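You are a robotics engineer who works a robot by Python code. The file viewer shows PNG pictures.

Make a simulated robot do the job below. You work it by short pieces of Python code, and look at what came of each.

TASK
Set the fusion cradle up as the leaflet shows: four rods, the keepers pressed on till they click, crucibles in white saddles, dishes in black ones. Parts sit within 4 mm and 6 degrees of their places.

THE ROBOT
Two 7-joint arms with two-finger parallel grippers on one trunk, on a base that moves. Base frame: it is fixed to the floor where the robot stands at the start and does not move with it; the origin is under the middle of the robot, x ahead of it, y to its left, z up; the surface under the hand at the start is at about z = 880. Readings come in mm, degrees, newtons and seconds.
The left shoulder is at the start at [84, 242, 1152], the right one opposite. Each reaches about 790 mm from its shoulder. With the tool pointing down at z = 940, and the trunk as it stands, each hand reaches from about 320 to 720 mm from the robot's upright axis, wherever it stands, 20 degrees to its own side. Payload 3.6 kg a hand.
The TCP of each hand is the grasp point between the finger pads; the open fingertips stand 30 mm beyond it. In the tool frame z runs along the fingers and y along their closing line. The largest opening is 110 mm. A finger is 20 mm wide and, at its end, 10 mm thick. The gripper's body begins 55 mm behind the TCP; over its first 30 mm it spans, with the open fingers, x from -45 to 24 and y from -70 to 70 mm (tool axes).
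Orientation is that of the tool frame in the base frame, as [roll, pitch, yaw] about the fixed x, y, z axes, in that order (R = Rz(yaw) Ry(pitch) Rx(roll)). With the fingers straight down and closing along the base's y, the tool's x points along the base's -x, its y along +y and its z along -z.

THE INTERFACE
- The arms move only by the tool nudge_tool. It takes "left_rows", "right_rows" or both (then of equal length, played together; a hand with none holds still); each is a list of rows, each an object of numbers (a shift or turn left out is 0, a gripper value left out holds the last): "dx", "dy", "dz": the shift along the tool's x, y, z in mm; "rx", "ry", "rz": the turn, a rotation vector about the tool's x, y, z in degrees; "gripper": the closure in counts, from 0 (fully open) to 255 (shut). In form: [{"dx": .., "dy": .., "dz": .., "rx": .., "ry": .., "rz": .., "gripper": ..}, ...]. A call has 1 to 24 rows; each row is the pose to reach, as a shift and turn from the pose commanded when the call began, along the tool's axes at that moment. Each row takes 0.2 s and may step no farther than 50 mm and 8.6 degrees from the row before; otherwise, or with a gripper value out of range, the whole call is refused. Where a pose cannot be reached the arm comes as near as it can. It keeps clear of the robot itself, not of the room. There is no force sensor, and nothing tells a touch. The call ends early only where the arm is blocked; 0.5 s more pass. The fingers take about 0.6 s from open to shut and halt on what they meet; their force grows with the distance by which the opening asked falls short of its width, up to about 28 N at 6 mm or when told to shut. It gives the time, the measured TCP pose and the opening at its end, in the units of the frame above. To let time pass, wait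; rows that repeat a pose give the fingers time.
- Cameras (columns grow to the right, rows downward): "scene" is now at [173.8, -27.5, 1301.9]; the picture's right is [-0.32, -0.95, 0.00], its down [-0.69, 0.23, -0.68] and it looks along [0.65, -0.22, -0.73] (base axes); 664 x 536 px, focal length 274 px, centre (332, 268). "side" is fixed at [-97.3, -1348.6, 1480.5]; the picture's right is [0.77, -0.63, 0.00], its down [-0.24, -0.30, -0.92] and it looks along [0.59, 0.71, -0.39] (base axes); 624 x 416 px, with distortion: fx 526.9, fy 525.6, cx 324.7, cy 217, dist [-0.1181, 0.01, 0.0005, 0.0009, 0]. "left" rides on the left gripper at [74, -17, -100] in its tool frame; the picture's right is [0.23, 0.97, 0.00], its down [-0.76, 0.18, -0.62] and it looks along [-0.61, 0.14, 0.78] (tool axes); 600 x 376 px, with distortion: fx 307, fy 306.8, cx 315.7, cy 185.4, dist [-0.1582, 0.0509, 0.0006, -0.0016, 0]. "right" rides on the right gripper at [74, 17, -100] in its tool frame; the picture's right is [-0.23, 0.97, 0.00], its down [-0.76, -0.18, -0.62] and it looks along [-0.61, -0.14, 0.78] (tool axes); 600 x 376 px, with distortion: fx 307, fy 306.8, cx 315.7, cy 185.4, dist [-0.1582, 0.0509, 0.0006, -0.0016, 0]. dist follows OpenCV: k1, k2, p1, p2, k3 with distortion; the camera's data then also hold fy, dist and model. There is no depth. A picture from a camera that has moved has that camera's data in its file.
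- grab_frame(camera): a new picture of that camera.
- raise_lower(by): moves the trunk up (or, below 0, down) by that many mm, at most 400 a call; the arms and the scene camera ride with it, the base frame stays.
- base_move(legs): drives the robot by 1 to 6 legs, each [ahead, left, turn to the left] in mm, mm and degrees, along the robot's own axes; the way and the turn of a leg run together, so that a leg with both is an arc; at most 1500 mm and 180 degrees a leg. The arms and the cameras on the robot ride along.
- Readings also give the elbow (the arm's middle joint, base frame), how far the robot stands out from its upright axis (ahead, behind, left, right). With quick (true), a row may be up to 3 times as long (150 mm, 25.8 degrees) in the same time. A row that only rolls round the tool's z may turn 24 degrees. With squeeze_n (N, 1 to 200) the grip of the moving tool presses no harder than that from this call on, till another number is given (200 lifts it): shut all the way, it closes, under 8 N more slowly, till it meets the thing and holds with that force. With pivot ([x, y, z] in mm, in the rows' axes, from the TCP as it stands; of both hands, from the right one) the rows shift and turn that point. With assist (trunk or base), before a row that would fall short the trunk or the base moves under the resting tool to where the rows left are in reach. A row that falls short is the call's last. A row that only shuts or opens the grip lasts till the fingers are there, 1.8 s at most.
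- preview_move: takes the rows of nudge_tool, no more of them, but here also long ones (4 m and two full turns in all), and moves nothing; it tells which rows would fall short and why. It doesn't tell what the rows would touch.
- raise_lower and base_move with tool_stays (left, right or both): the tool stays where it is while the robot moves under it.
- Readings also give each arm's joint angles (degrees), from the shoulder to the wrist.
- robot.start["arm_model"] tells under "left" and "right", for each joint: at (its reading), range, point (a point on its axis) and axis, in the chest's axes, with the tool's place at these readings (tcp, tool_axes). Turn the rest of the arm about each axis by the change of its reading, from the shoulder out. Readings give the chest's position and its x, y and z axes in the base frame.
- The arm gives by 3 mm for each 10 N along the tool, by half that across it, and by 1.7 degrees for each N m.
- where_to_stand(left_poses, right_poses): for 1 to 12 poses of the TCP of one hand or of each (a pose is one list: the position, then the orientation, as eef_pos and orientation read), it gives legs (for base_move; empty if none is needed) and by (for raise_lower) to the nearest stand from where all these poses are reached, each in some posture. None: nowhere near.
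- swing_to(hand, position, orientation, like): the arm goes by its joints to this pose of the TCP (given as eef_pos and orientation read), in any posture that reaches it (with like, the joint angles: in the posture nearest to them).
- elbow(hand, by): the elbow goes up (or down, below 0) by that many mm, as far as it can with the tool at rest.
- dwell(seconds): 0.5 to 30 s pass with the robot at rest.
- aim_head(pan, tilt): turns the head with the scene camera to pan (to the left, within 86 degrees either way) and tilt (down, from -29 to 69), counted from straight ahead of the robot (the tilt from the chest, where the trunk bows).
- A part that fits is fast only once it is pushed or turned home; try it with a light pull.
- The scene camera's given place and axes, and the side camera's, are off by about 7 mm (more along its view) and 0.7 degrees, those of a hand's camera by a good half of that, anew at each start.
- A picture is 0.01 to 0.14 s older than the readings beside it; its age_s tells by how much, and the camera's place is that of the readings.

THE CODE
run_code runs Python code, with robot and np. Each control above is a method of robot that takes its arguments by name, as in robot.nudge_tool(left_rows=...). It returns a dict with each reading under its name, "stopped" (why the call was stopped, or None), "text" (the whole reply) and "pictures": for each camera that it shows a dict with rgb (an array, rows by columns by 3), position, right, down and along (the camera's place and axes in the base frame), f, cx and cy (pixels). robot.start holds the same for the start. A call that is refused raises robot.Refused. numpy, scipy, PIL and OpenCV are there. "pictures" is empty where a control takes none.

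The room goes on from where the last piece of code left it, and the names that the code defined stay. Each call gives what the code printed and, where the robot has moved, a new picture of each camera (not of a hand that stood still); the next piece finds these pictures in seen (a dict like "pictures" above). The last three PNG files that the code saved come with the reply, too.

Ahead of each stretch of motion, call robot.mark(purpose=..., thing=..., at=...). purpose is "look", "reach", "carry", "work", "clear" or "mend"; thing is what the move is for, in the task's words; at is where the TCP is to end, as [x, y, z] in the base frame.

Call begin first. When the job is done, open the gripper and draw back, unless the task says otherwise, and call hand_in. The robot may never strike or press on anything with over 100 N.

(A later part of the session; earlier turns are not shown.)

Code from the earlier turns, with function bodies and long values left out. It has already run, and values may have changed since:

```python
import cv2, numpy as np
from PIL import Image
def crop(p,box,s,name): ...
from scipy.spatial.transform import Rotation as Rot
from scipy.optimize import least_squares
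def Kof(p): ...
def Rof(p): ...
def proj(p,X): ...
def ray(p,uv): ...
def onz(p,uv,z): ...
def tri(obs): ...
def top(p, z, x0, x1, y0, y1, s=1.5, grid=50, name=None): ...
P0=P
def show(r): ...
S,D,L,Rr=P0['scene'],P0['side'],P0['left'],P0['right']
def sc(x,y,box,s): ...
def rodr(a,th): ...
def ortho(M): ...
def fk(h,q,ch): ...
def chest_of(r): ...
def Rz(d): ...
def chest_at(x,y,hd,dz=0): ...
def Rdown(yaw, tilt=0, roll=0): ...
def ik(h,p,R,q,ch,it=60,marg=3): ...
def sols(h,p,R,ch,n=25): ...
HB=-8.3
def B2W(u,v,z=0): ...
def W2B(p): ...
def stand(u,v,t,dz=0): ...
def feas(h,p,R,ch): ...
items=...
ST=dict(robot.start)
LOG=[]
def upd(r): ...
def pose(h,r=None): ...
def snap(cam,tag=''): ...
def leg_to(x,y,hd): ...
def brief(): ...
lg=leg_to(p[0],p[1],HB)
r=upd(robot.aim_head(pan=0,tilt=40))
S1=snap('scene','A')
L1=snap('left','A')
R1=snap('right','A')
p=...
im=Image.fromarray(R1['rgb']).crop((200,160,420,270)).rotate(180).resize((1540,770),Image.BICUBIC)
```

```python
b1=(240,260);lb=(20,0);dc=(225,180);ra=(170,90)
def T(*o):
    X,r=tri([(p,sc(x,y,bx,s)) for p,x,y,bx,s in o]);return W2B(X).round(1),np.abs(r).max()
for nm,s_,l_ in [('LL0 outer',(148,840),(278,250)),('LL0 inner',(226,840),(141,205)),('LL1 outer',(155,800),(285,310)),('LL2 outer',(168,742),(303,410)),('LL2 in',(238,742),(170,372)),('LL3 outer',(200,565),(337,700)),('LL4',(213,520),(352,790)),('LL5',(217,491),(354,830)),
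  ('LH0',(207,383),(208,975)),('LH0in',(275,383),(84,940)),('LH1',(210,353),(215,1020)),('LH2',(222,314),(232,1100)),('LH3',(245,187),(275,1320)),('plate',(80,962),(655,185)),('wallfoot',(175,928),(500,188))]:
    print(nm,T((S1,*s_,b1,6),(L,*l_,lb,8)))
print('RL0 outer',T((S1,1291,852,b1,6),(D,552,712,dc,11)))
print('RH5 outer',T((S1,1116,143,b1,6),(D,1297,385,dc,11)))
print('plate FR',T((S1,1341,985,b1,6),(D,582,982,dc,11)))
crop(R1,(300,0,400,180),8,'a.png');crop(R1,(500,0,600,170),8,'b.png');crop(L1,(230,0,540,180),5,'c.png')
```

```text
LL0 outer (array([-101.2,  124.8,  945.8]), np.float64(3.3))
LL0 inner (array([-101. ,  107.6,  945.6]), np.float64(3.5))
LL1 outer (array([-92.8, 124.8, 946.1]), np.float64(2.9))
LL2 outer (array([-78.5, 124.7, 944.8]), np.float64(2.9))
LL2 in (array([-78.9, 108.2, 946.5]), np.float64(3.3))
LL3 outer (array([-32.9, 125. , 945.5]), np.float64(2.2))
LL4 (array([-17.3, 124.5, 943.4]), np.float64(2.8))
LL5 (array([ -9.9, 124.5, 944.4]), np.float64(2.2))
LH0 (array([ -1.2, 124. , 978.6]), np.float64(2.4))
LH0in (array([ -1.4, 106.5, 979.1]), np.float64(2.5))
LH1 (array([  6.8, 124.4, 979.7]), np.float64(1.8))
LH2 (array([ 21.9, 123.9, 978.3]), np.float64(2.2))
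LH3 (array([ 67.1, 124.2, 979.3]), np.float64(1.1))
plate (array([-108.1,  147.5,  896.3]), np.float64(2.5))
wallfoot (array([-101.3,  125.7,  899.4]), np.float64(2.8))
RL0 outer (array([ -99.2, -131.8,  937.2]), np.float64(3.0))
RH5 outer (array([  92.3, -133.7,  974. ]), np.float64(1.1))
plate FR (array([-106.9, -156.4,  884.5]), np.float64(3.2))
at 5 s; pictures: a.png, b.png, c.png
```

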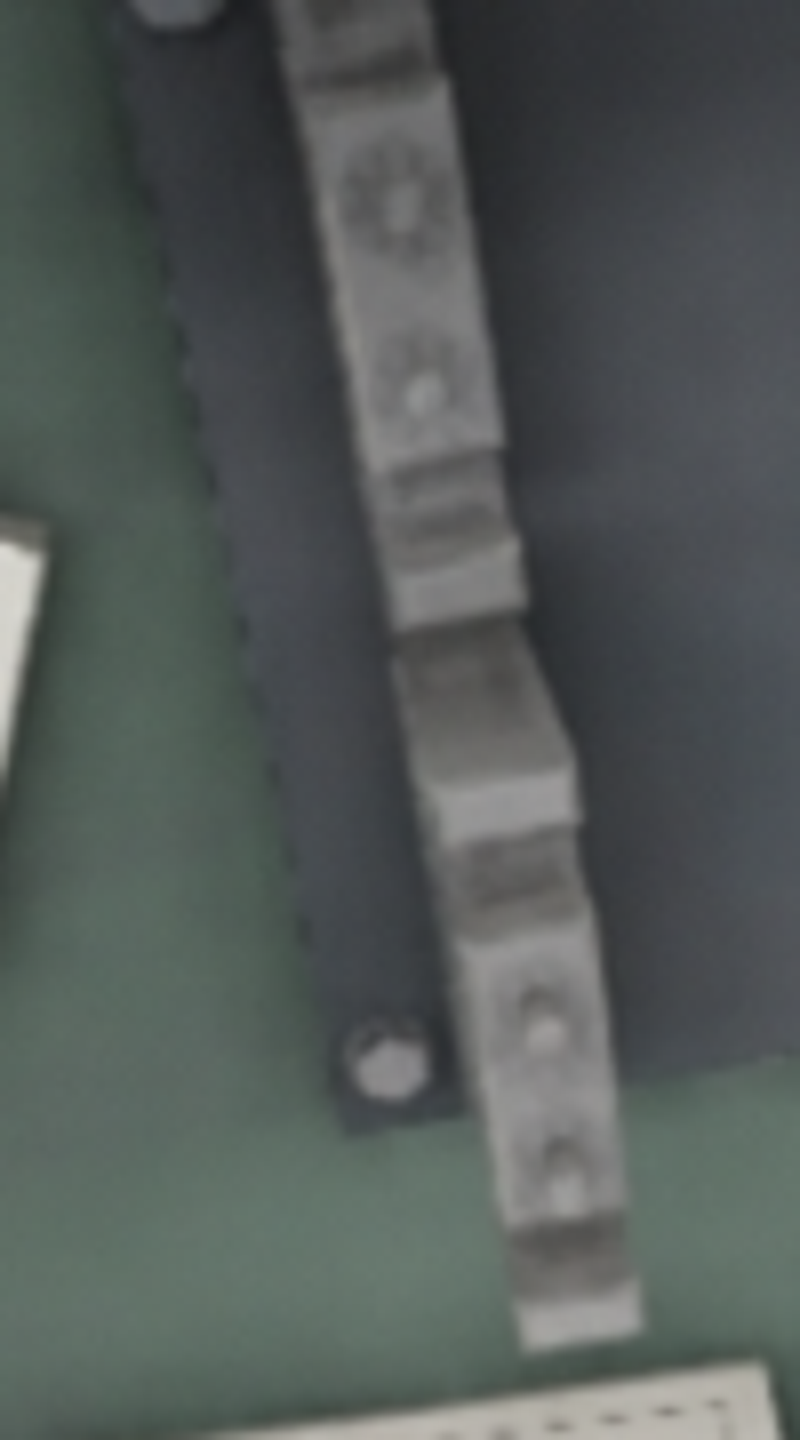

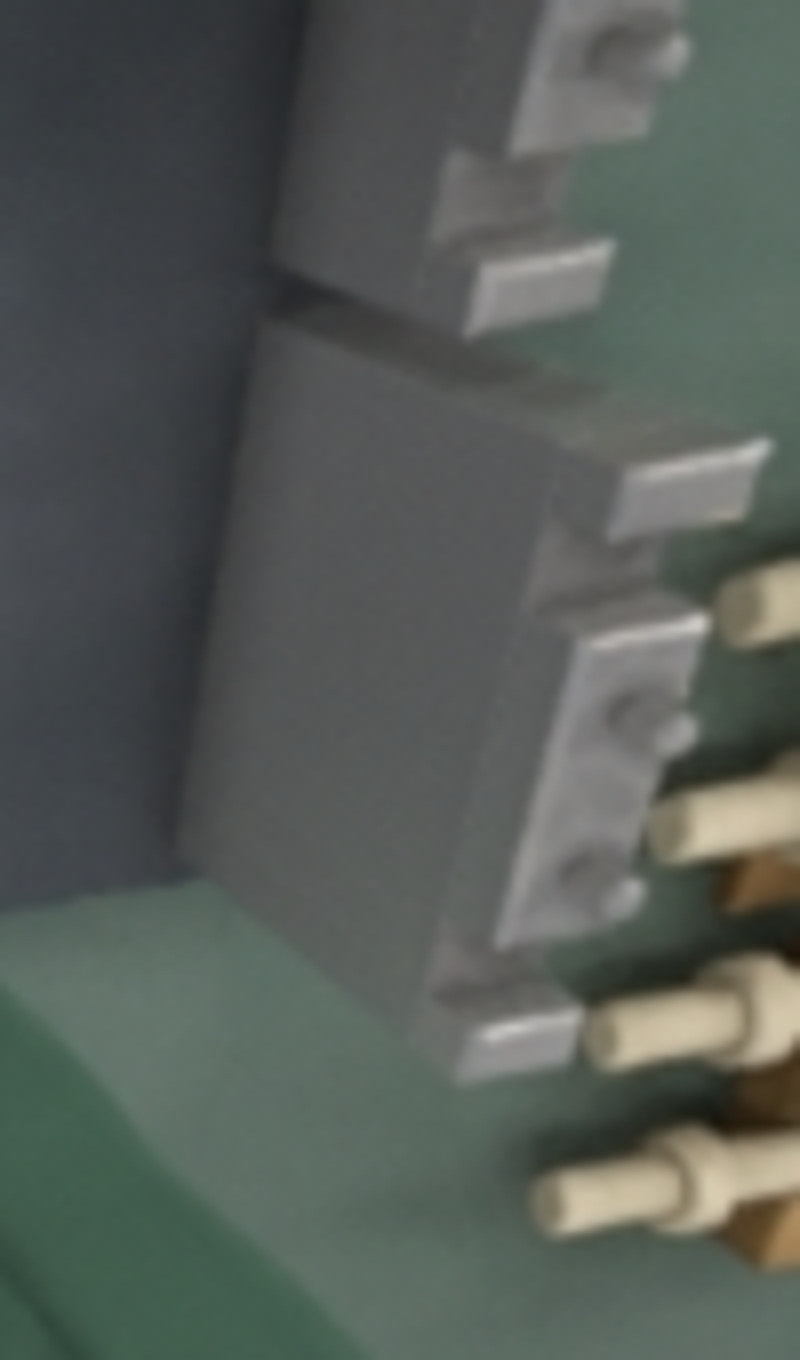

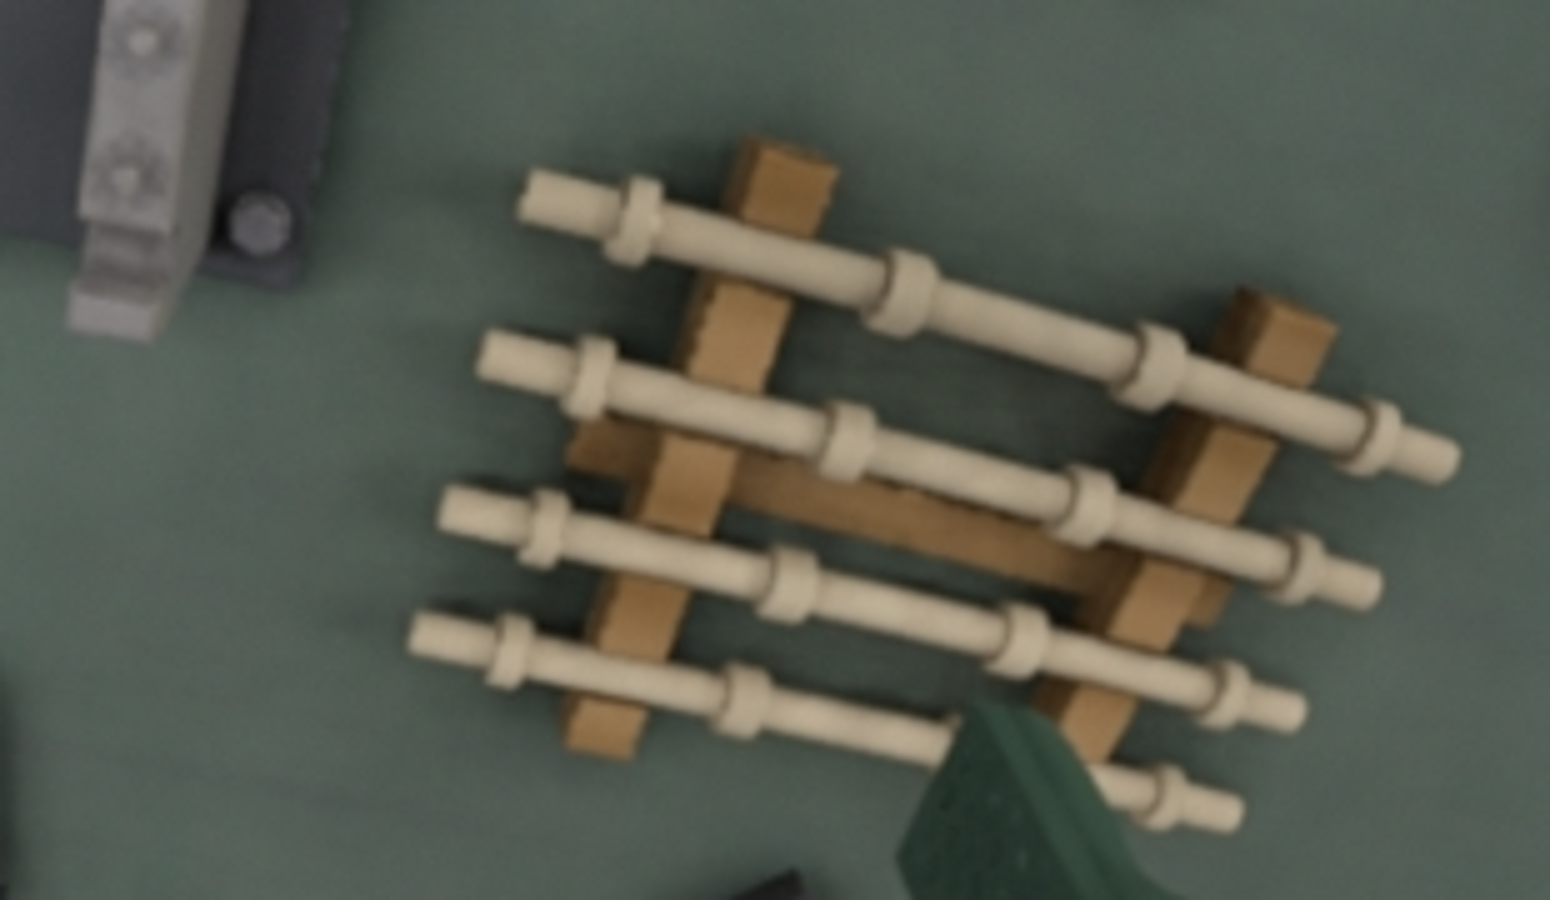

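```python
from scipy.ndimage import map_coordinates, gaussian_filter
PV={};PP={}
def par(n,v,s): PV[n]=float(v);PP[n]=(float(v),float(s))
for c,(a,b) in dict(scene=(6,.6),side=(6,.6),left=(3.5,.35),right=(3.5,.35)).items():
    for i in range(6): par(f'{c}.{i}',0,a if i<3 else b)
def picpar(p):
    for i in range(6):
        if f'p{p["id"]}.{i}' not in PV: par(f'p{p["id"]}.{i}',0,(.35 if i<3 else .06) if p['cam']!='side' else 1e-3)
def cam(p,V=None):
    V=V or PV;picpar(p);c=p['cam'];d=np.array([V[f'{c}.{i}']+V[f'p{p["id"]}.{i}'] for i in range(6)])
    if '_R' not in p: p['_R']=Rof(p)
    R=p['_R'];q={k:p[k] for k in('f','cx','cy','fy','dist','rgb') if k in p}
    q['position']=p['position']+R.T@d[:3];R2=Rot.from_rotvec(np.radians(d[3:])).as_matrix()@R
    q['right'],q['down'],q['along']=R2;return q
def seg(a,b,n,m=.12):
    a=np.array(a,float);b=np.array(b,float);t=m+(1-2*m)*(np.arange(n)+.5)/n
    return np.c_[a+(b-a)*t[:,None],np.tile(b-a,(n,1))]
def rect(x0,x1,y0,y1,z,nx,ny,m=.08):
    return [seg((x0,y0,z),(x1,y0,z),nx,m),seg((x0,y1,z),(x1,y1,z),nx,m),seg((x0,y0,z),(x0,y1,z),ny,m),seg((x1,y0,z),(x1,y1,z),ny,m)]
def circ(x,y,z,r,n):
    t=np.arange(n)*2*np.pi/n;return np.c_[x+r*np.cos(t),y+r*np.sin(t),np.full(n,z),-np.sin(t),np.cos(t),np.zeros(n)]
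def silx(x0,x1,r,c,n,m=.1):
    d=np.hypot(c[1],c[2]);a=np.arctan2(c[2],c[1]);b=np.arccos(min(1,r/d))
    return [seg((x0,r*np.cos(a+s*b),r*np.sin(a+s*b)),(x1,r*np.cos(a+s*b),r*np.sin(a+s*b)),n,m) for s in(1,-1)]
def silz(x,y,z0,z1,r0,r1,c,n):
    d=np.hypot(c[0]-x,c[1]-y);a=np.arctan2(c[1]-y,c[0]-x);b=np.arccos(np.clip((r0-(r1-r0)/(z1-z0)*(z0-c[2]))/d,-1,1))
    return [seg((x+r0*np.cos(a+s*b),y+r0*np.sin(a+s*b),z0),(x+r1*np.cos(a+s*b),y+r1*np.sin(a+s*b),z1),n) for s in(1,-1)]
par('zt',880,3)
for n,v,s in [('pu',104,5),('pv',152,5),('ph',8,3),('wu',50,2),('wv',120,3),('hl',46,2),('ht',9,1),('h0',58,5),('h1',93,5),('su',30.5,2),('sw',7.5,1),('sd',12,2),('pin',12,.5),('pinh',9,2)]: par('cr.'+n,v,s)
def g_cradle(V,c):
    g=lambda n:V['cr.'+n];E=rect(-g('pu'),g('pu'),-g('pv'),g('pv'),g('ph'),14,20)
    E.append(seg((-g('pu'),-g('pv'),0),(-g('pu'),g('pv'),0),20));Bx=[((-g('pu'),-g('pv'),0),(g('pu'),g('pv'),g('ph')))]
    hl,ht,su,sw,sd=g('hl'),g('ht'),g('su'),g('sw'),g('sd')
    for u,h in((-g('wu'),g('h0')),(g('wu'),g('h1'))):
        for v in(-g('wv'),g('wv')):
            for a,b,n in((-hl,-su-sw,2),(-su+sw,su-sw,8),(su+sw,hl,2)):
                E+=rect(u+a,u+b,v-ht,v+ht,h,n,4,.12);Bx.append(((u+a,v-ht,h-sd),(u+b,v+ht,h)))
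            Bx.append(((u-hl,v-ht,g('ph')),(u+hl,v+ht,h-sd)))
            for a in(-hl,hl):
                for b in(-ht,ht): E.append(seg((u+a,v+b,g('ph')),(u+a,v+b,h),6))
            for b in(-ht,ht):
                E.append(seg((u-hl,v+b,g('ph')),(u+hl,v+b,g('ph')),6))
                for a in(-su,su): E.append(seg((u+a-sw,v+b,h-sd),(u+a+sw,v+b,h-sd),2,.2))
    return np.vstack(E),Bx
for n,v,s in [('l',46,3),('w',9,1),('h',10,2),('r',3.3,1),('d',12,.5)]: par('kp.'+n,v,s)
def g_keeper(V,c):
    l,w,h,r,d=[V['kp.'+n] for n in 'lwhrd']
    E=rect(-l,l,-w,w,h,12,4)+rect(-l,l,-w,w,0,12,4)+[circ(d,0,h,r,8),circ(-d,0,h,r,8)]
    return np.vstack(E),[((-l,-w,0),(l,w,h))]
for t,r in(('ws',18),('bs',21)):
    for n,v,s in [('l',44,3),('w',30,2),('h',16,3),('r',r,3),('t',7,2),('f',6,2)]: par(t+'.'+n,v,s)
def g_sad(t):
    def f(V,c):
        l,w,h,r,th,ft=[V[t+'.'+n] for n in 'lwhrtf']
        E=rect(-l,l,-w,w,h,12,9)+[circ(0,0,h,r,20)]+[seg((s*l,-w,0),(s*l,w,0),9) for s in(1,-1)]+[seg((-l+ft+3,s*w,h-th),(l-ft-3,s*w,h-th),8) for s in(1,-1)]
        return np.vstack(E),[((-l,-w,h-th),(l,w,h)),((-l,-w,0),(-l+ft,w,h)),((l-ft,-w,0),(l,w,h))]
    return f
for n,v,s in [('l',130,4),('r',6,1),('R',9,1),('c1',35,2),('w1',5,1),('c2',105,3),('w2',3.5,1)]: par('rd.'+n,v,s)
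def g_rod(V,c):
    l,r,R,c1,w1,c2,w2=[V['rd.'+n] for n in('l','r','R','c1','w1','c2','w2')]
    E=silx(-c1+w1+3,c1-w1-3,r,c,8);Bx=[((-l,-r*.7,-r*.7),(l,r*.7,r*.7))]
    a=np.arctan2(c[2],c[1])
    def arc(x,rr,angs): 
        t=a+np.radians(angs);return np.c_[np.full(len(t),x),rr*np.cos(t),rr*np.sin(t),0*t,-np.sin(t),np.cos(t)]
    for s in(1,-1):
        E+=silx(s*(c1+w1+3),s*(c2-w2-3),r,c,8)+silx(s*(c2+w2+3),s*(l-2),r,c,3)+silx(s*(c1-w1),s*(c1+w1),R,c,1)+silx(s*(c2-w2),s*(c2+w2),R,c,1)
        E.append(arc(s*l,r,np.array([-30,0,30.])+(180 if s*c[0]>l else 0)))
        for cc,ww in((c1,w1),(c2,w2)):
            for e in(1,-1):
                x=s*cc+e*ww
                E.append(arc(x,R,np.array([-60.,60,-55,55])) if e*(c[0]-x)<0 else arc(x,R,np.array([-120.,120,-30,30])))
    return np.vstack(E),Bx
for n,v,s in [('x0',-10,1.5),('x1',10,1.5),('z',30,.7),('y',0,.7)]: par('fg.'+n,v,s)
GEN=dict(cr=g_cradle,kp=g_keeper,ws=g_sad('ws'),bs=g_sad('bs'),rd=g_rod)
OB={}
def addob(n,t,x,y,yaw,z=0,sz=1e-3,st=1e-3,t0=0,t1=10**9,hand=None,sxy=30,rx=0,ry=0):
    OB[n]=dict(t=t,t0=t0,t1=t1,hand=hand)
    for k,v,s in(('x',x,sxy),('y',y,sxy),('z',z,sz),('a',yaw,15),('rx',rx,st if t!='rd' else 1e-3),('ry',ry,st)): par(n+':'+k,v,s)
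def opose(n,V=None,p=None):
    V=V or PV;o=OB[n];R=Rz(V[n+':a'])@rodr([0,1,0],np.radians(V[n+':ry']))@rodr([1,0,0],np.radians(V[n+':rx']));t=np.array([V[n+':x'],V[n+':y'],V[n+':z']])
    if o['hand']:   # held: frame at the TCP, x = -tool x, z = -tool z
        tp,tR=hpose(o['hand'],p,V);F=tR@np.diag([-1.,1,-1]);return tp+F@t,F@R
    return t+[0,0,V['zt']],R
MNT={}
for h in('left','right'):
    s=-1 if h=='left' else 1
    rr=[]
    for p in LOG:
        if p['cam']==h: tp,tR=pose(h,p['st']);rr.append((tR.T@(p['position']-tp),Rof(p)@tR))
    print(h,[x[0].round(2) for x in rr],[x[1].round(4).tolist() for x in rr])
```

```text
left [array([  73.08,  -16.98, -102.04]), array([  73.8 ,  -15.66, -101.57])] [[[0.2276, 0.9737, -0.0009], [-0.7606, 0.1772, -0.6245], [-0.608, 0.1429, 0.781]], [[0.2275, 0.9738, -0.0006], [-0.7613, 0.1775, -0.6236], [-0.6072, 0.1424, 0.7817]]]
right [array([ 73.3,  17.1, -99.7]), array([  74.12,   16.52, -100.84])] [[[-0.2272, 0.9739, -0.0001], [-0.7627, -0.178, -0.6217], [-0.6055, -0.1411, 0.7832]], [[-0.2281, 0.9736, 0.0004], [-0.7608, -0.178, -0.6242], [-0.6076, -0.1427, 0.7813]]]
at 5 s; pictures: none, as the robot has not moved
```

```python
for h,s in(('left',-1),('right',1)):
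    c=np.array([74,17.3*s,-100.]);al=np.array([0,0,-4.9])-c;al/=np.linalg.norm(al);rt=np.array([-17.3*s,74,0]);rt/=np.linalg.norm(rt)
    MNT[h]=(c,np.array([rt,np.cross(al,rt),al]))
    for i in range(3): par(f'e{h}.{i}',0,.6)
for grp in (LOG[0:4],LOG[4:8]):
    for p in grp: p['hp']={q['cam']:q for q in grp}
def hpose(h,p,V=None):
    V=V or PV;q=p['hp'][h];picpar(q)
    if '_R' not in q: q['_R']=Rof(q)
    d=np.array([V[f'p{q["id"]}.{i}'] for i in range(6)]);R=q['_R'];pos=q['position']+R.T@d[:3];R2=Rot.from_rotvec(np.radians(d[3:])).as_matrix()@R
    tR=R2.T@MNT[h][1];return pos-tR@(MNT[h][0]+[V[f'e{h}.{i}'] for i in range(3)]),tR
def fingers(h,p,V):
    w=p['hp'][h]['st'][h+'_width']/2+V['fg.y'];x0,x1,z=V['fg.x0'],V['fg.x1'],V['fg.z'];E=[]
    for s in(1,-1): E+=[seg((x0,s*w,z),(x1,s*w,z),8,.15),seg((x0,s*w,z),(x0,s*w,-15),10),seg((x1,s*w,z),(x1,s*w,-40),10),seg((x1,s*(w+1),z),(x1,s*(w+8),z),3,.2)]
    return np.vstack(E)
def gboxes(h,p,pad=1.5):
    w=p['hp'][h]['st'][h+'_width']/2;B=[((-45,-52,-88),(24,52,-55)),((-30,-48,-190),(24,48,-85))]
    for s in(1,-1):
        for a,b in(((-10,w,0),(10,w+11,30)),((-10,w,-60),(10,w+17,3)),((-20,w-3,-80),(14,w+20,-42))):
            B.append(((a[0],min(s*a[1],s*b[1]),a[2]),(b[0],max(s*a[1],s*b[1]),b[2])))
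    if p['cam']!=h: B.append(((20,-40,-160),(105,40,-80)))
    return [(np.array(a)-pad,np.array(b)+pad) for a,b in B]
def hit(c,X,lo,hi):
    d=X-c;d[np.abs(d)<1e-9]=1e-9;t0=(lo-c)/d;t1=(hi-c)/d;a=np.minimum(t0,t1).max(1);b=np.maximum(t0,t1).min(1)
    return (a<b)&(a<1)&(b>0)
def live(p): return [n for n,o in OB.items() if o['t0']<=p['id']<=o['t1']]
def wpts(n,p,V,cp):
    if n.startswith('F'):
        t,R=hpose(n[1:],p,V);E=fingers(n[1:],p,V)
    else:
        t,R=opose(n,V,p);E=GEN[OB[n]['t']](V,R.T@(cp-t))[0]
    return E[:,:3]@R.T+t,E[:,3:]@R.T
def visible(n,p,X,cp):
    v=np.ones(len(X),bool)
    if n.startswith('F') and p['cam']==n[1:] and not any(OB[m]['hand']==n[1:] for m in live(p)): return v
    for m in live(p):
        t,R=opose(m,PV,p);c=R.T@(cp-t);Xl=(X-t)@R
        e=.35 if m==n else -.8
        for lo,hi in GEN[OB[m]['t']](PV,c)[1]: v&=~hit(c,Xl,np.array(lo)+e,np.array(hi)-e)
    for h in('left','right'):
        if h not in p['hp']: continue
        t,R=hpose(h,p);c=R.T@(cp-t);Xl=(X-t)@R
        for lo,hi in gboxes(h,p,-.6 if n=='F'+h else 1.5): v&=~hit(c,Xl,lo,hi)
        if p['cam']!=h:
            J=fk(h,p['st'][h+'_joint angles'],chest_of(p['st']))[2]
            for a,b in((J[1],J[3]),(J[3],J[4]),(J[4],J[5]),(J[5],J[6])):
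                for s in np.linspace(0,1,8):
                    q=a+(b-a)*s;d=X-cp;tt=np.clip(((q-cp)@d.T)/(d*d).sum(1),0,1);v&=np.linalg.norm(cp+d*tt[:,None]-q,axis=1)>55
    return v
def measure(n,p,rad,thr=4):
    C=cam(p);X,Tn=wpts(n,p,PV,C['position']);uv=proj(C,X);Tn=Tn/np.linalg.norm(Tn,axis=1)[:,None];t=proj(C,X+Tn*.5)-uv;tl=np.linalg.norm(t,axis=1);t/=np.maximum(tl,1e-9)[:,None];N=np.c_[-t[:,1],t[:,0]]
    H,W=p['rgb'].shape[:2];cc=(X-C['position'])@Rof(C).T
    ok=(uv[:,0]>4)&(uv[:,0]<W-5)&(uv[:,1]>4)&(uv[:,1]<H-5)&(tl>.05)&(np.hypot(cc[:,0],cc[:,1])<1.6*cc[:,2])
    idx=np.where(ok)[0]
    if len(idx): idx=idx[visible(n,p,X[idx],C['position'])]
    if len(idx)<3: return None
    if '_f' not in p: p['_f']=[gaussian_filter(p['rgb'][...,k].astype(float),.55) for k in range(3)]
    s=np.arange(-rad-.75,rad+.76,.25);G=0;prof=np.zeros((3,len(idx),len(s)))
    for a in(-1,0,1):
        Q=uv[idx,None]+N[idx,None]*s[None,:,None]+a*t[idx,None]
        for k in range(3): prof[k]+=map_coordinates(p['_f'][k],[Q[...,1],Q[...,0]],order=1,mode='nearest')/3
    G=np.sqrt(((prof[:,:,4:]-prof[:,:,:-4])**2).mean(0));G=gaussian_filter(G,(0,1));s=s[2:-2]
    pk=np.zeros_like(G,bool);pk[:,1:-1]=(G[:,1:-1]>=G[:,:-2])&(G[:,1:-1]>G[:,2:])
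    sc_=np.where(pk,G*np.exp(-.5*(s/(rad*.7))**2),0);j=sc_.argmax(1);r=np.arange(len(idx));g=G[r,j];good=(sc_[r,j]>0)&(g>thr)
    j=np.clip(j,1,len(s)-2);den=G[r,j-1]-2*G[r,j]+G[r,j+1];off=s[j]+.25*.5*(G[r,j-1]-G[r,j+1])/np.where(den<-1e-9,den,-1e9)
    if good.sum()<3: return None
    idx=idx[good];return dict(n=n,p=p,idx=idx,N=N[idx],m=uv[idx]+N[idx]*off[good,None],w=np.minimum(1,g[good]/14))
class Tr(dict):
    def __getitem__(s,k): s.used.add(k);return dict.__getitem__(s,k)
def bres(b,V):
    C=cam(b['p'],V);X=wpts(b['n'],b['p'],V,C['position'])[0][b['idx']];return ((proj(C,X)-b['m'])*b['N']).sum(1)
COV={}
def fit(pics,objs=None,rads=(3,2,1.5),free=None,verbose=True,sig=.5):
    for p in pics:
        picpar(p)
        for q in p['hp'].values(): picpar(q)
    for rad in rads:
        Bk=[]
        for p in pics:
            for n in live(p)+(['F'+p['cam']] if p['cam'] in MNT and USEF else []):
                if objs is not None and n not in objs: continue
                if (n,p['id']) in SKIP: continue
                b=measure(n,p,rad)
                if b: Bk.append(b)
        names=[]
        for b in Bk:
            V=Tr(PV);V.used=set();b['r']=bres(b,V);b['u']=[k for k in V.used if PP[k][1]>2e-3 and(free is None or free(k))]
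            V=dict(PV);J=[]
            for k in b['u']:
                V[k]+=.02;J.append((bres(b,V)-b['r'])/.02);V[k]=PV[k]
            b['J']=np.array(J).reshape(len(J),len(b['r'])).T;names+=b['u']
        names=sorted(set(names));ix={k:i for i,k in enumerate(names)};x=np.zeros(len(names))
        pw=np.array([1/PP[k][1]**2 for k in names]);pd=np.array([PV[k]-PP[k][0] for k in names])
        for it in range(8):
            A=np.diag(pw);g=pw*pd
            for b in Bk:
                ii=[ix[k] for k in b['u']];r=b['r']+b['J']@x[ii];w=b['w']/(1+(r/max(.35,rad*.25))**2)/sig**2*(.3 if b['n'][0]=='F' else 1)
                A[np.ix_(ii,ii)]+=b['J'].T@(w[:,None]*b['J']);g[ii]+=b['J'].T@(w*b['r']);b['rr']=r
            x=-np.linalg.solve(A,g)
        for k in names: PV[k]+=x[ix[k]]
    sd=np.sqrt(np.diag(np.linalg.inv(A)))
    for k in names: COV[k]=sd[ix[k]]
    if verbose:
        for p in pics: print(p['id'],p['cam'],' '.join(f"{b['n']}:{len(b['idx'])}/{np.median(abs(b['rr'])):.2f}" for b in Bk if b['p'] is p))
    return Bk
SKIP=set();USEF=False
def pv(*pre):
    for s in pre: print(s,' '.join(f"{k[len(s):]}={PV[k]:.2f}"+(f"~{COV[k]:.2f}" if k in COV else '') for k in PV if k.startswith(s) and PP[k][1]>2e-3))
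def overlay(p,box=None,s=2.4,name='a.png',objs=None,extra=None,rot=False):
    H,W=p['rgb'].shape[:2];box=box or(0,0,W,H);im=np.array(Image.fromarray(p['rgb']).crop(box).resize((int((box[2]-box[0])*s),int((box[3]-box[1])*s)),Image.BICUBIC));C=cam(p)
    def dot(X,col,r=1):
        for u in proj(C,X):
            x=(u[0]-box[0]+.5)*s-.5;y=(u[1]-box[1]+.5)*s-.5
            if abs(x)<4000 and abs(y)<4000: cv2.circle(im,(int(x*16),int(y*16)),int(r*16),col,-1,cv2.LINE_AA,4)
    for n in(objs if objs is not None else live(p)+['F'+h for h in MNT if h in p['hp']]):
        X=wpts(n,p,PV,C['position'])[0];cc=(X-C['position'])@Rof(C).T;X=X[np.hypot(cc[:,0],cc[:,1])<1.6*cc[:,2]]
        if len(X): dot(X[visible(n,p,X,C['position'])],(255,0,255) if n[0]=='F' else(0,255,255) if OB[n]['hand'] else(255,0,0),1.3)
    if extra is not None: dot(np.array(extra,float),(0,80,255),2.5)
    if rot: im=im[::-1,::-1]
    Image.fromarray(im).save(name)
# first guesses
c=B2W(-5,-3);addob('cr','cr',c[0],c[1],-8.3)
def two(p,a,b,z):
    A,B=onz(p,[a,b],z);d=B-A;return (A[0]+B[0])/2,(A[1]+B[1])/2,np.degrees(np.arctan2(d[1],d[0]))
for i,(a,b) in enumerate([((525,195),(1458,463)),((480,355),(1382,590)),((440,507),(1305,712)),((410,633),(1243,813))]):
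    x,y,an=two(L1,sc(*a,(230,0),5),sc(*b,(230,0),5),903);addob(f'rod{i+1}','rd',x,y,an,z=23,sz=5,st=.3);print(x,y,an)
addob('K1','kp',587,-58,5);addob('W1','ws',613,35,39.5)
addob('K4','kp',*two(R1,(175,134),(228,161),890)[:2],33);addob('W2','ws',*onz(R1,(278,96),896)[:2],-33)
addob('W3','ws',*onz(R1,(102,151),896)[:2],1)
addob('B1','bs',*onz(L1,(385,201),896)[:2],33);addob('B2','bs',*onz(L1,(271,213),896)[:2],-23);addob('B3','bs',*onz(L1,(209,161),896)[:2],-3)
addob('K2','kp',1097,42,47)
overlay(S1,(0,200,664,480),2.3,'a.png');overlay(L1,name='b.png');overlay(R1,name='c.png')
```

```text
748.7783523248545 31.084452468068783 82.27217772365029
788.5741469011678 25.008910760587106 82.32256975551785
830.2527665389441 18.50093156948089 82.2616906584178
867.9698028596774 13.50141097004628 82.33124075522221
at 5 s; pictures: a.png, b.png, c.png
```

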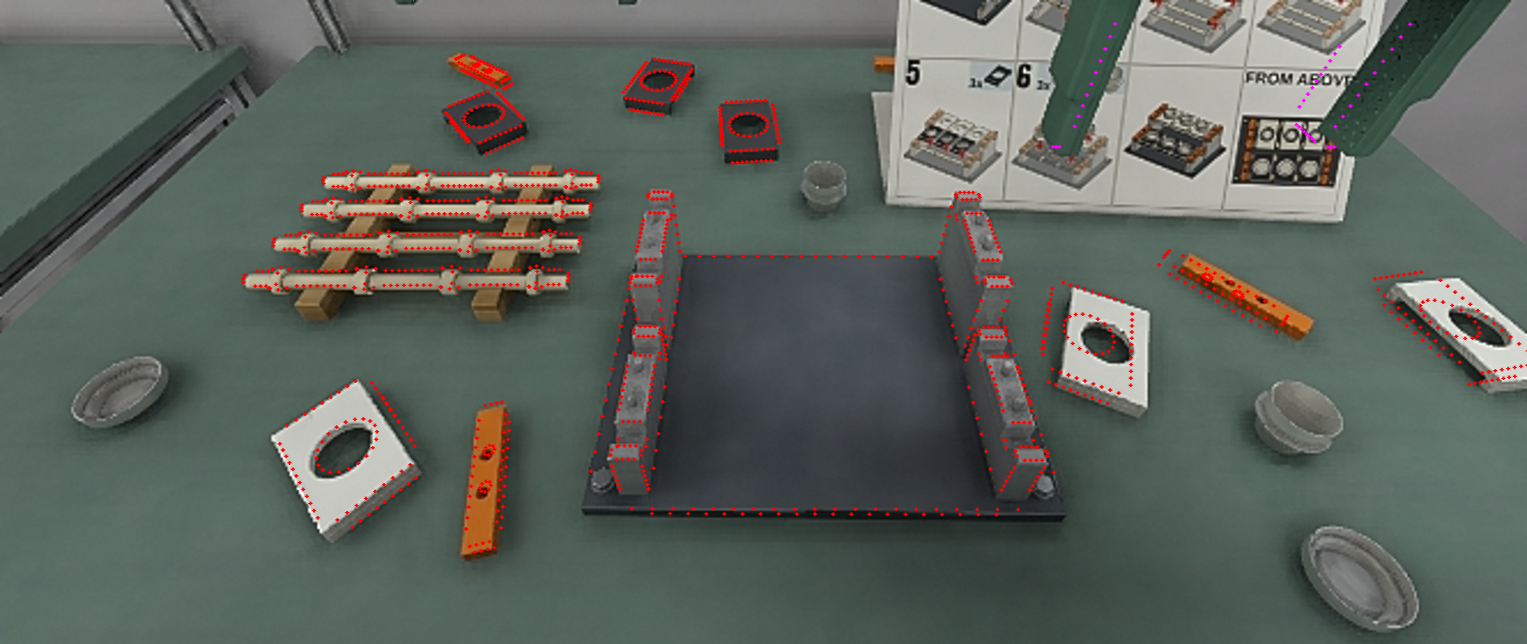

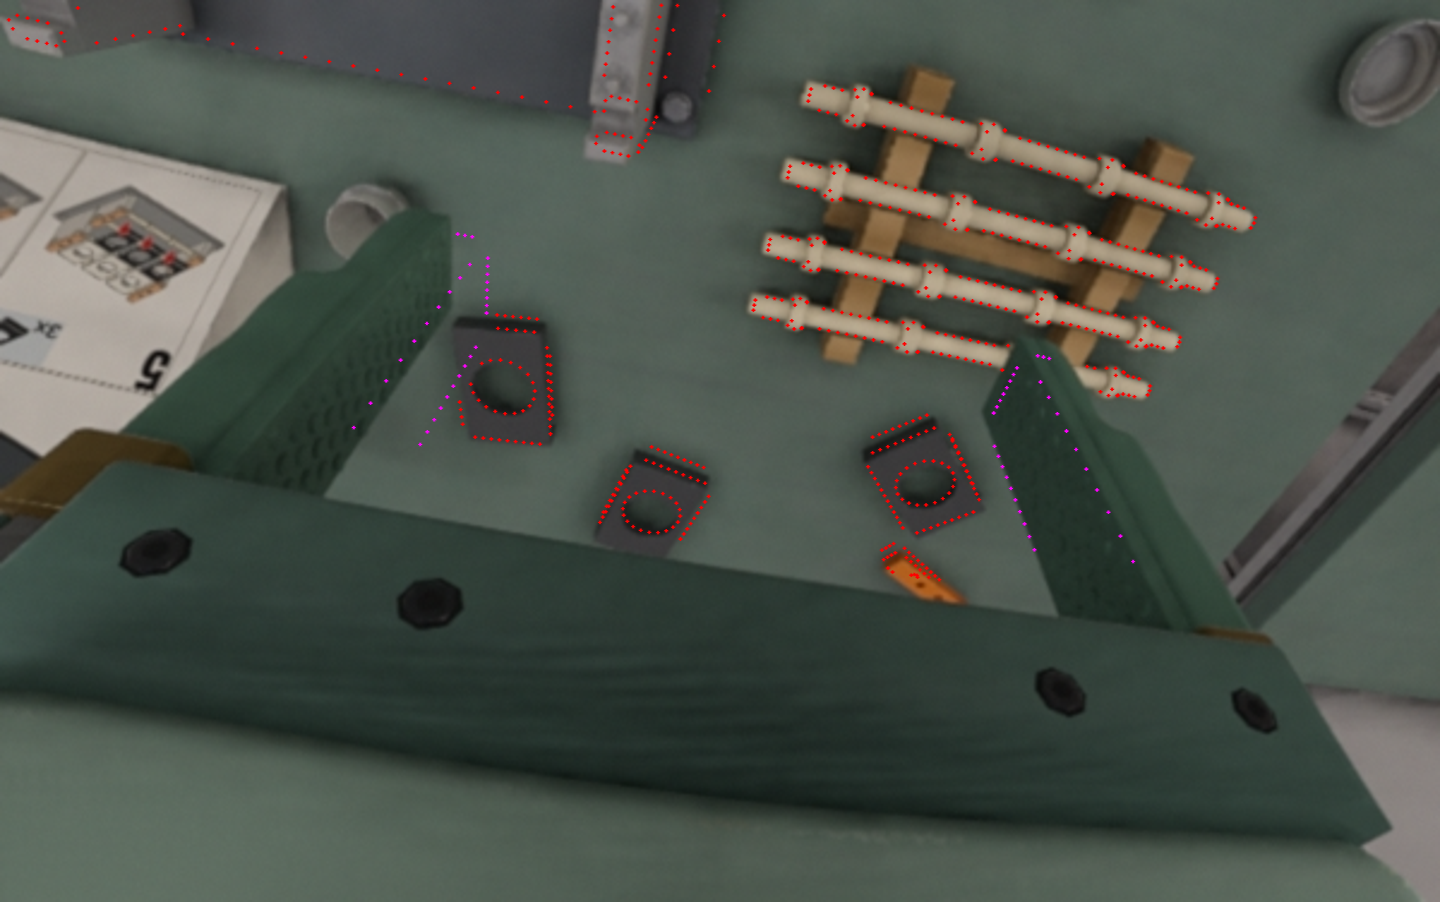

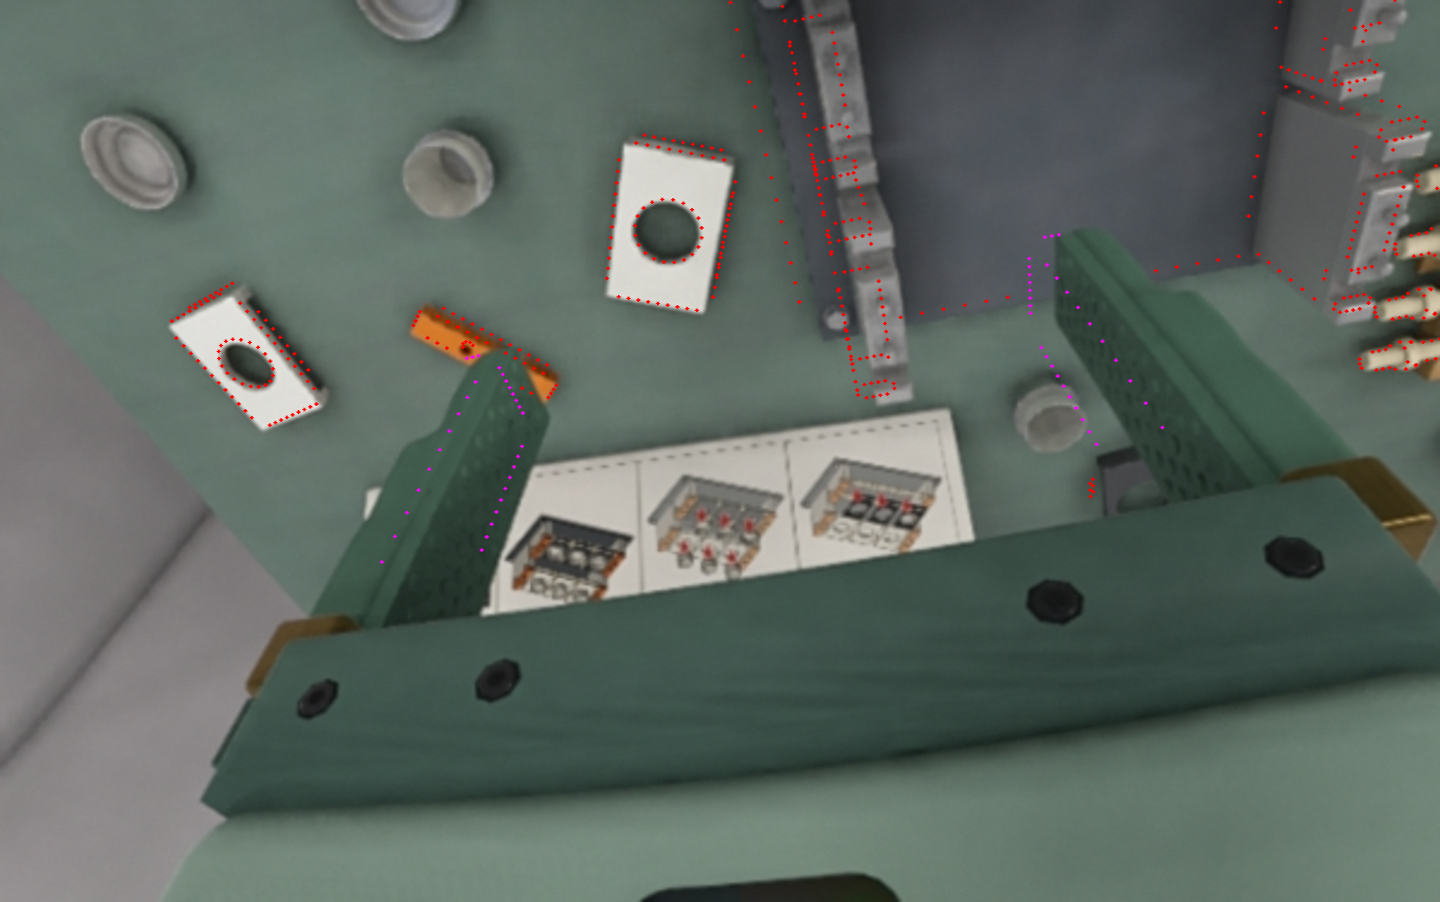

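```python
def ptfit(obs,free=None,sig=.7):
    def res(V):
        o=[]
        for p,n,f,uv in obs:
            t,R=hpose(n[1:],p,V) if n[0]=='F' else opose(n,V,p)
            o.append(proj(cam(p,V),t+R@np.array(f(V) if callable(f) else f,float))-uv)
        return np.concatenate(o)/sig
    for o in obs:
        for q in o[0]['hp'].values(): picpar(q)
    V=Tr(PV);V.used=set();res(V);ks=sorted(k for k in V.used if PP[k][1]>2e-3 and(free is None or free(k)))
    def f(x):
        V=dict(PV);V.update(zip(ks,x));return np.r_[res(V),[(V[k]-PP[k][0])/PP[k][1] for k in ks]]
    s=least_squares(f,[PV[k] for k in ks],loss='soft_l1',f_scale=2,diff_step=None,x_scale=[min(PP[k][1],3) for k in ks],max_nfev=25)
    PV.update(zip(ks,s.x));r=(res(PV)*sig).reshape(-1,2);print('pt resid',np.linalg.norm(r,axis=1).round(1))
def W(side,lvl,k,e): # wall corner: side +1 left; lvl 0/1; k 0..5 along u; e +1 outer
    def f(V):
        g=lambda n:V['cr.'+n];us=[-g('hl'),-g('su')-g('sw'),-g('su')+g('sw'),g('su')-g('sw'),g('su')+g('sw'),g('hl')]
        return ((2*lvl-1)*g('wu')+us[k],side*(g('wv')+e*g('ht')),g('h%d'%lvl))
    return f
PL=lambda a,b:(lambda V:(a*V['cr.pu'],b*V['cr.pv'],V['cr.ph']))
SC=lambda t,a,b:(lambda V:(a*V[t+'.l'],b*V[t+'.w'],V[t+'.h']))
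KH=lambda a:(lambda V:(a*V['kp.d'],0,V['kp.h']))
RE=lambda a:(lambda V:(a*V['rd.l'],0,0))
S0,R0,L0,D0=[[p for p in LOG[:4] if p['cam']==c][0] for c in('scene','right','left','side')]
ob=[]
def add(p,box,s,*it):
    for n,f,x,y in it: ob.append((p,n,f,sc(x,y,box,s)))
FT=lambda a,b:(lambda V:(V['fg.x1'] if a>0 else V['fg.x0'],b*(55+V['fg.y']),V['fg.z']))
add(L1,(0,0),2.4,('Fleft',FT(1,-1),450,216),('Fleft',FT(-1,-1),450,303),('Fleft',FT(1,1),1018,335),('Fleft',FT(-1,1),984,411))
add(R1,(0,0),2.4,('Fright',FT(1,1),1056,235),('Fright',FT(-1,1),1056,318),('Fright',FT(1,-1),517,349),('Fright',FT(-1,-1),549,418),
 ('W2',SC('ws',-1,-1),624,143),('W2',SC('ws',-1,1),734,163),('W2',SC('ws',1,1),706,312),('W2',SC('ws',1,-1),607,294),
 ('W3',SC('ws',-1,-1),170,325),('W3',SC('ws',-1,1),232,293),('W3',SC('ws',1,1),322,402),('W3',SC('ws',1,-1),262,430),('K4',KH(-1),466,349))
add(R1,(300,0),8,('cr',W(-1,1,5,1),523,1352),('cr',W(-1,1,5,-1),645,1330),('cr',W(-1,0,2,-1),448,77),('cr',W(-1,0,3,-1),505,447),('cr',PL(1,-1),340,1135))
add(R1,(500,0),8,('cr',W(1,1,5,-1),458,1085),('cr',W(1,1,5,1),573,1063),('cr',W(1,1,0,1),770,440),('cr',W(1,1,0,-1),622,468))
add(L1,(230,0),5,('cr',W(1,1,5,-1),68,326),('cr',W(1,1,5,1),155,340),('cr',PL(1,1),296,290),('rod1',RE(-1),525,195),('rod1',RE(1),1453,463),('rod4',RE(-1),412,633),('rod4',RE(1),1238,813))
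add(S1,b1,6,('cr',W(1,0,0,1),148,840),('cr',W(1,0,0,-1),226,840),('cr',W(1,0,5,1),217,491),('cr',W(1,1,0,1),207,383),('cr',W(1,1,5,1),256,135),('cr',W(1,1,5,-1),312,135),('cr',W(-1,0,0,1),1291,852),('cr',W(-1,0,0,-1),1213,850),('cr',W(-1,1,5,1),1116,143),('cr',W(-1,1,0,1),1200,389),('cr',PL(-1,1),80,962),('cr',PL(-1,-1),1341,985))
add(S1,(0,200),2.3,('W1',SC('ws',1,1),358,380),('W1',SC('ws',-1,1),272,438) ,('K1',KH(1),486,453),('K1',KH(-1),482,492),('W2',SC('ws',1,1),1071,288),('W2',SC('ws',1,-1),1149,305),('W2',SC('ws',-1,-1),1147,403),('W2',SC('ws',-1,1),1057,374),('K4',KH(-1),1262,299),('K4',KH(1),1231,283),('rod1',RE(1),245,281),('rod1',RE(-1),567,283),('rod4',RE(1),325,182),('rod4',RE(-1),598,181),('W3',SC('ws',1,1),1392,285),('W3',SC('ws',1,-1),1455,279))
ob=[o for o in ob if o[1]!='W1']
add(S1,(0,200),2.3,('W1',SC('ws',1,-1),358,380),('W1',SC('ws',1,1),272,438),('W1',SC('ws',-1,1),324,531),('W1',SC('ws',-1,-1),416,462))
add(L0,lb,8,('cr',W(1,0,0,1),278,250),('cr',W(1,0,0,-1),141,205),('cr',W(1,0,5,1),354,830),('cr',W(1,1,0,1),208,975),('cr',W(1,1,0,-1),84,940),('cr',PL(-1,1),655,185))
add(L0,(0,0),4,('K1',KH(-1),604,185),('K1',KH(1),616,260),('W1',SC('ws',1,-1),903,499),('W1',SC('ws',1,1),1034,428),('W1',SC('ws',-1,1),883,191),('W1',SC('ws',-1,-1),741,285),('rod1',RE(1),1172,780))
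add(S0,(120,140),5,('K1',KH(-1),823,634),('K1',KH(1),807,595),('W1',SC('ws',1,-1),547,537),('W1',SC('ws',1,1),446,620),('W1',SC('ws',-1,1),606,703),('W1',SC('ws',-1,-1),703,613),('cr',PL(-1,1),982,628))
add(S0,(290,130),4.5,('cr',PL(-1,-1),731,535),('K4',KH(1),905,290),('K4',KH(-1),946,304),('W3',SC('ws',-1,-1),1305,327),('W3',SC('ws',1,-1),1187,253))
add(R0,ra,5,('K1',KH(-1),1301,237),('K1',KH(1),1309,304),('cr',W(1,0,0,1),1031,348),('cr',W(1,0,0,-1),962,352),('cr',PL(-1,1),1082,222),('cr',PL(-1,-1),72,297))
add(D0,dc,11,('cr',W(-1,0,0,1),552,712),('cr',W(-1,1,5,1),1297,385),('cr',PL(-1,-1),582,982),('cr',PL(-1,1),62,510),('cr',PL(1,-1),1378,757),('cr',W(1,1,5,-1),805,90))
add(D0,(190,160),5,('W3',SC('ws',1,1),1184,741),('W3',SC('ws',1,-1),1287,800),('W3',SC('ws',-1,-1),1138,881),('W3',SC('ws',-1,1),1029,818),('K4',KH(1),993,615),('K4',KH(-1),983,640))
ptfit(ob)
pv('scene.','left.','right.','side.','eleft.','eright.','fg.','zt','cr.','cr:','ws.','rd.','kp.')
```

```text
pt resid [0.1 0.6 0.7 0.9 0.5 0.3 0.7 0.7 0.2 0.8 0.2 0.5 0.4 0.4 1.  0.8 0.7 0.5
 0.2 0.2 0.2 0.9 0.7 0.6 0.2 0.8 0.2 0.9 0.6 0.4 0.6 0.1 0.1 0.4 0.3 0.2
 0.7 0.3 0.8 0.4 0.3 0.6 0.4 0.6 0.8 0.7 0.4 0.5 2.8 1.5 1.2 0.5 0.7 0.5
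 1.  0.  0.1 0.5 0.5 0.5 0.1 1.1 0.3 0.6 0.7 0.3 0.2 0.1 0.8 0.3 0.3 0.5
 0.6 1.5 0.1 1.  0.4 0.1 0.2 0.2 0.4 0.3 0.7 0.7 0.1 0.2 0.6 1.4 0.5 0.4
 0.1 0.2 0.2 0.6 0.4 0.2 0.6 0.3 0.3 0.7 0.8 0.3 0.5 0.  0.3 0.4]
scene. 0=0.80 1=-4.51 2=9.94 3=0.06 4=0.39 5=0.06
left. 0=4.05 1=2.77 2=6.85 3=-0.17 4=0.11 5=0.02
right. 0=-5.22 1=1.06 2=-1.36 3=0.18 4=-0.07 5=-0.03
side. 0=-2.40 1=-0.12 2=2.51 3=-0.08 4=-0.09 5=-0.57
eleft. 0=-0.27 1=0.37 2=-0.18
eright. 0=0.13 1=-0.36 2=0.22
fg. x0=-8.83 x1=9.73 z=29.95 y=0.65
zt =880.04
cr. pu=103.28 pv=150.16 ph=7.73 wu=50.00 wv=118.27 hl=45.74 ht=8.92 h0=58.71 h1=93.83 su=31.05 sw=7.36 sd=12.00 pin=12.00 pinh=9.00
cr: x=642.09 y=-285.61 a=-8.55
ws. l=43.86 w=28.41 h=14.48 r=18.00 t=7.00 f=6.00
rd. l=130.74 r=6.00 R=9.00 c1=35.00 w1=5.00 c2=105.00 w2=3.50
kp. l=46.00 w=9.00 h=10.76 r=3.30 d=11.94
at 5 s; pictures: none, as the robot has not moved
```

```python
CL,CR=cam(L1),cam(R1)
for i,(a,b) in enumerate([((525,195),(1453,463)),((483,355),(1377,590)),((443,507),(1300,712)),((412,633),(1238,813))]):
    x,y,an=two(CL,sc(*a,(230,0),5),sc(*b,(230,0),5),880+PV['rod1:z']);n=f'rod{i+1}';PV[n+':x'],PV[n+':y'],PV[n+':a'],PV[n+':z']=x,y,an,PV['rod1:z']
for n,uv in(('B1',(385,201)),('B2',(271,213)),('B3',(209,161))): PV[n+':x'],PV[n+':y']=onz(CL,uv,895)[:2]
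PV['K2:x'],PV['K2:y']=onz(cam(S1),(208.5,229),890)[:2]
PV['bs.l'],PV['bs.w'],PV['bs.h']=44,28.5,14.5
import time;t=time.time()
fit(LOG,rads=(3,),free=lambda k:k.split(':')[0] in('B1','B2','B3','K2','K4','rod1','rod2','rod3','rod4') or k.startswith('rd.'),verbose=False)
fit(LOG,rads=(2,1.5,1.5));print(time.time()-t)
pv('scene.','left.','right.','side.','zt','cr.','ws.','bs.','rd.','kp.',*[n+':' for n in OB])
overlay(S1,(90,210,500,450),3.7,'a.png');overlay(L1,(180,0,560,260),4,name='b.png');overlay(R1,(220,0,600,200),4,name='c.png')
```

```text
0 scene cr:355/0.21 rod1:97/0.15 rod2:91/0.13 rod3:101/0.22 rod4:97/0.23 K1:64/0.10 W1:79/0.11 K4:64/0.16 W2:79/0.16 W3:79/0.10 B1:76/0.09 B2:77/0.15 B3:52/0.14 K2:60/0.14
1 right cr:139/0.18 K1:57/0.15 K4:51/0.17 W2:4/0.23 W3:78/0.18
2 left cr:137/0.17 rod1:73/0.19 rod2:76/0.16 rod3:58/0.16 K1:59/0.09 W1:75/0.28
3 side cr:337/0.24 rod1:76/0.21 rod2:57/0.19 rod3:63/0.18 rod4:95/0.20 K1:54/0.26 W1:77/0.10 K4:64/0.14 W2:79/0.12 W3:77/0.06 B1:75/0.19 B2:75/0.22 B3:59/0.17 K2:15/0.17
4 scene cr:368/0.17 rod1:104/0.22 rod2:104/0.18 rod3:106/0.12 rod4:106/0.09 K1:53/0.16 W1:79/0.14 K4:61/0.08 W2:79/0.14 W3:61/0.13 B1:73/0.09 B2:79/0.11 B3:78/0.11 K2:64/0.14
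5 left cr:60/0.23 rod1:103/0.27 rod2:105/0.19 rod3:106/0.25 rod4:82/0.19 B1:48/0.15 B2:51/0.22 B3:54/0.17 K2:20/0.29
6 right cr:218/0.21 rod2:7/0.17 rod3:14/0.24 rod4:21/0.18 K4:26/0.20 W2:79/0.11 W3:75/0.12 B3:5/0.25
7 side cr:338/0.26 rod1:52/0.20 rod2:44/0.17 rod3:51/0.19 rod4:90/0.19 K1:55/0.29 W1:77/0.11 K4:64/0.14 W2:79/0.12 W3:78/0.06 B1:76/0.21 B2:76/0.22 B3:59/0.18 K2:20/0.49
32.48181462287903
scene. 0=1.66~1.60 1=-3.84~1.60 2=9.63~1.59 3=-0.01~0.06 4=0.43~0.07 5=0.13~0.07
left. 0=5.66~1.63 1=1.22~1.55 2=5.22~1.71 3=-0.05~0.08 4=0.31~0.07 5=0.09~0.07
right. 0=-5.16~1.57 1=1.38~1.62 2=-2.73~1.64 3=0.14~0.08 4=-0.09~0.06 5=0.09~0.07
side. 0=-3.87~2.28 1=-0.37~1.73 2=-1.97~2.31 3=-0.15~0.03 4=-0.13~0.07 5=-0.35~0.04
zt =881.39~1.81
cr. pu=104.24~0.16 pv=150.00~0.25 ph=10.30~0.17 wu=49.90~0.09 wv=117.99~0.15 hl=45.95~0.09 ht=9.01~0.04 h0=59.02~0.18 h1=94.10~0.20 su=29.95~0.08 sw=6.62~0.07 sd=11.79~0.23 pin=12.00 pinh=9.00
ws. l=43.97~0.09 w=28.13~0.07 h=15.18~0.13 r=17.83~0.07 t=6.58~0.18 f=6.00~2.00
bs. l=43.96~0.17 w=27.54~0.14 h=15.16~0.18 r=19.77~0.15 t=7.79~0.43 f=6.00~2.00
rd. l=129.94~0.22 r=5.58~0.03 R=9.39~0.08 c1=34.97~0.09 w1=5.42~0.08 c2=103.14~0.16 w2=3.89~0.08
kp. l=46.03~0.12 w=9.01~0.07 h=10.25~0.14 r=3.27~0.09 d=11.97~0.12
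cr: x=640.68~1.57 y=-285.47~1.61 a=-8.51~0.08
rod1: x=752.16~1.67 y=30.45~1.68 z=19.62~0.23 a=81.90~0.10 ry=-0.06~0.11
rod2: x=791.74~1.70 y=24.89~1.70 z=19.47~0.23 a=81.90~0.11 ry=-0.04~0.11
rod3: x=833.38~1.72 y=18.87~1.72 z=19.69~0.24 a=81.88~0.11 ry=0.04~0.10
rod4: x=870.67~1.76 y=13.69~1.73 z=19.78~0.26 a=81.85~0.12 ry=0.09~0.10
K1: x=590.04~1.57 y=-58.52~1.61 a=5.42~0.21
W1: x=616.33~1.60 y=36.16~1.64 a=40.14~0.23
K4: x=656.01~1.68 y=-647.20~1.70 a=34.12~0.29
W2: x=623.81~1.61 y=-505.75~1.64 a=-33.62~0.22
W3: x=598.43~1.72 y=-796.09~1.76 a=-1.52~0.27
B1: x=987.33~1.89 y=19.98~1.80 a=37.42~0.53
B2: x=1032.80~1.92 y=-175.61~1.79 a=-22.11~0.51
B3: x=929.14~1.80 y=-268.71~1.73 a=-0.48~0.48
K2: x=1102.97~2.10 y=49.96~1.90 a=50.34~0.64
at 5 s; pictures: a.png, b.png, c.png
```

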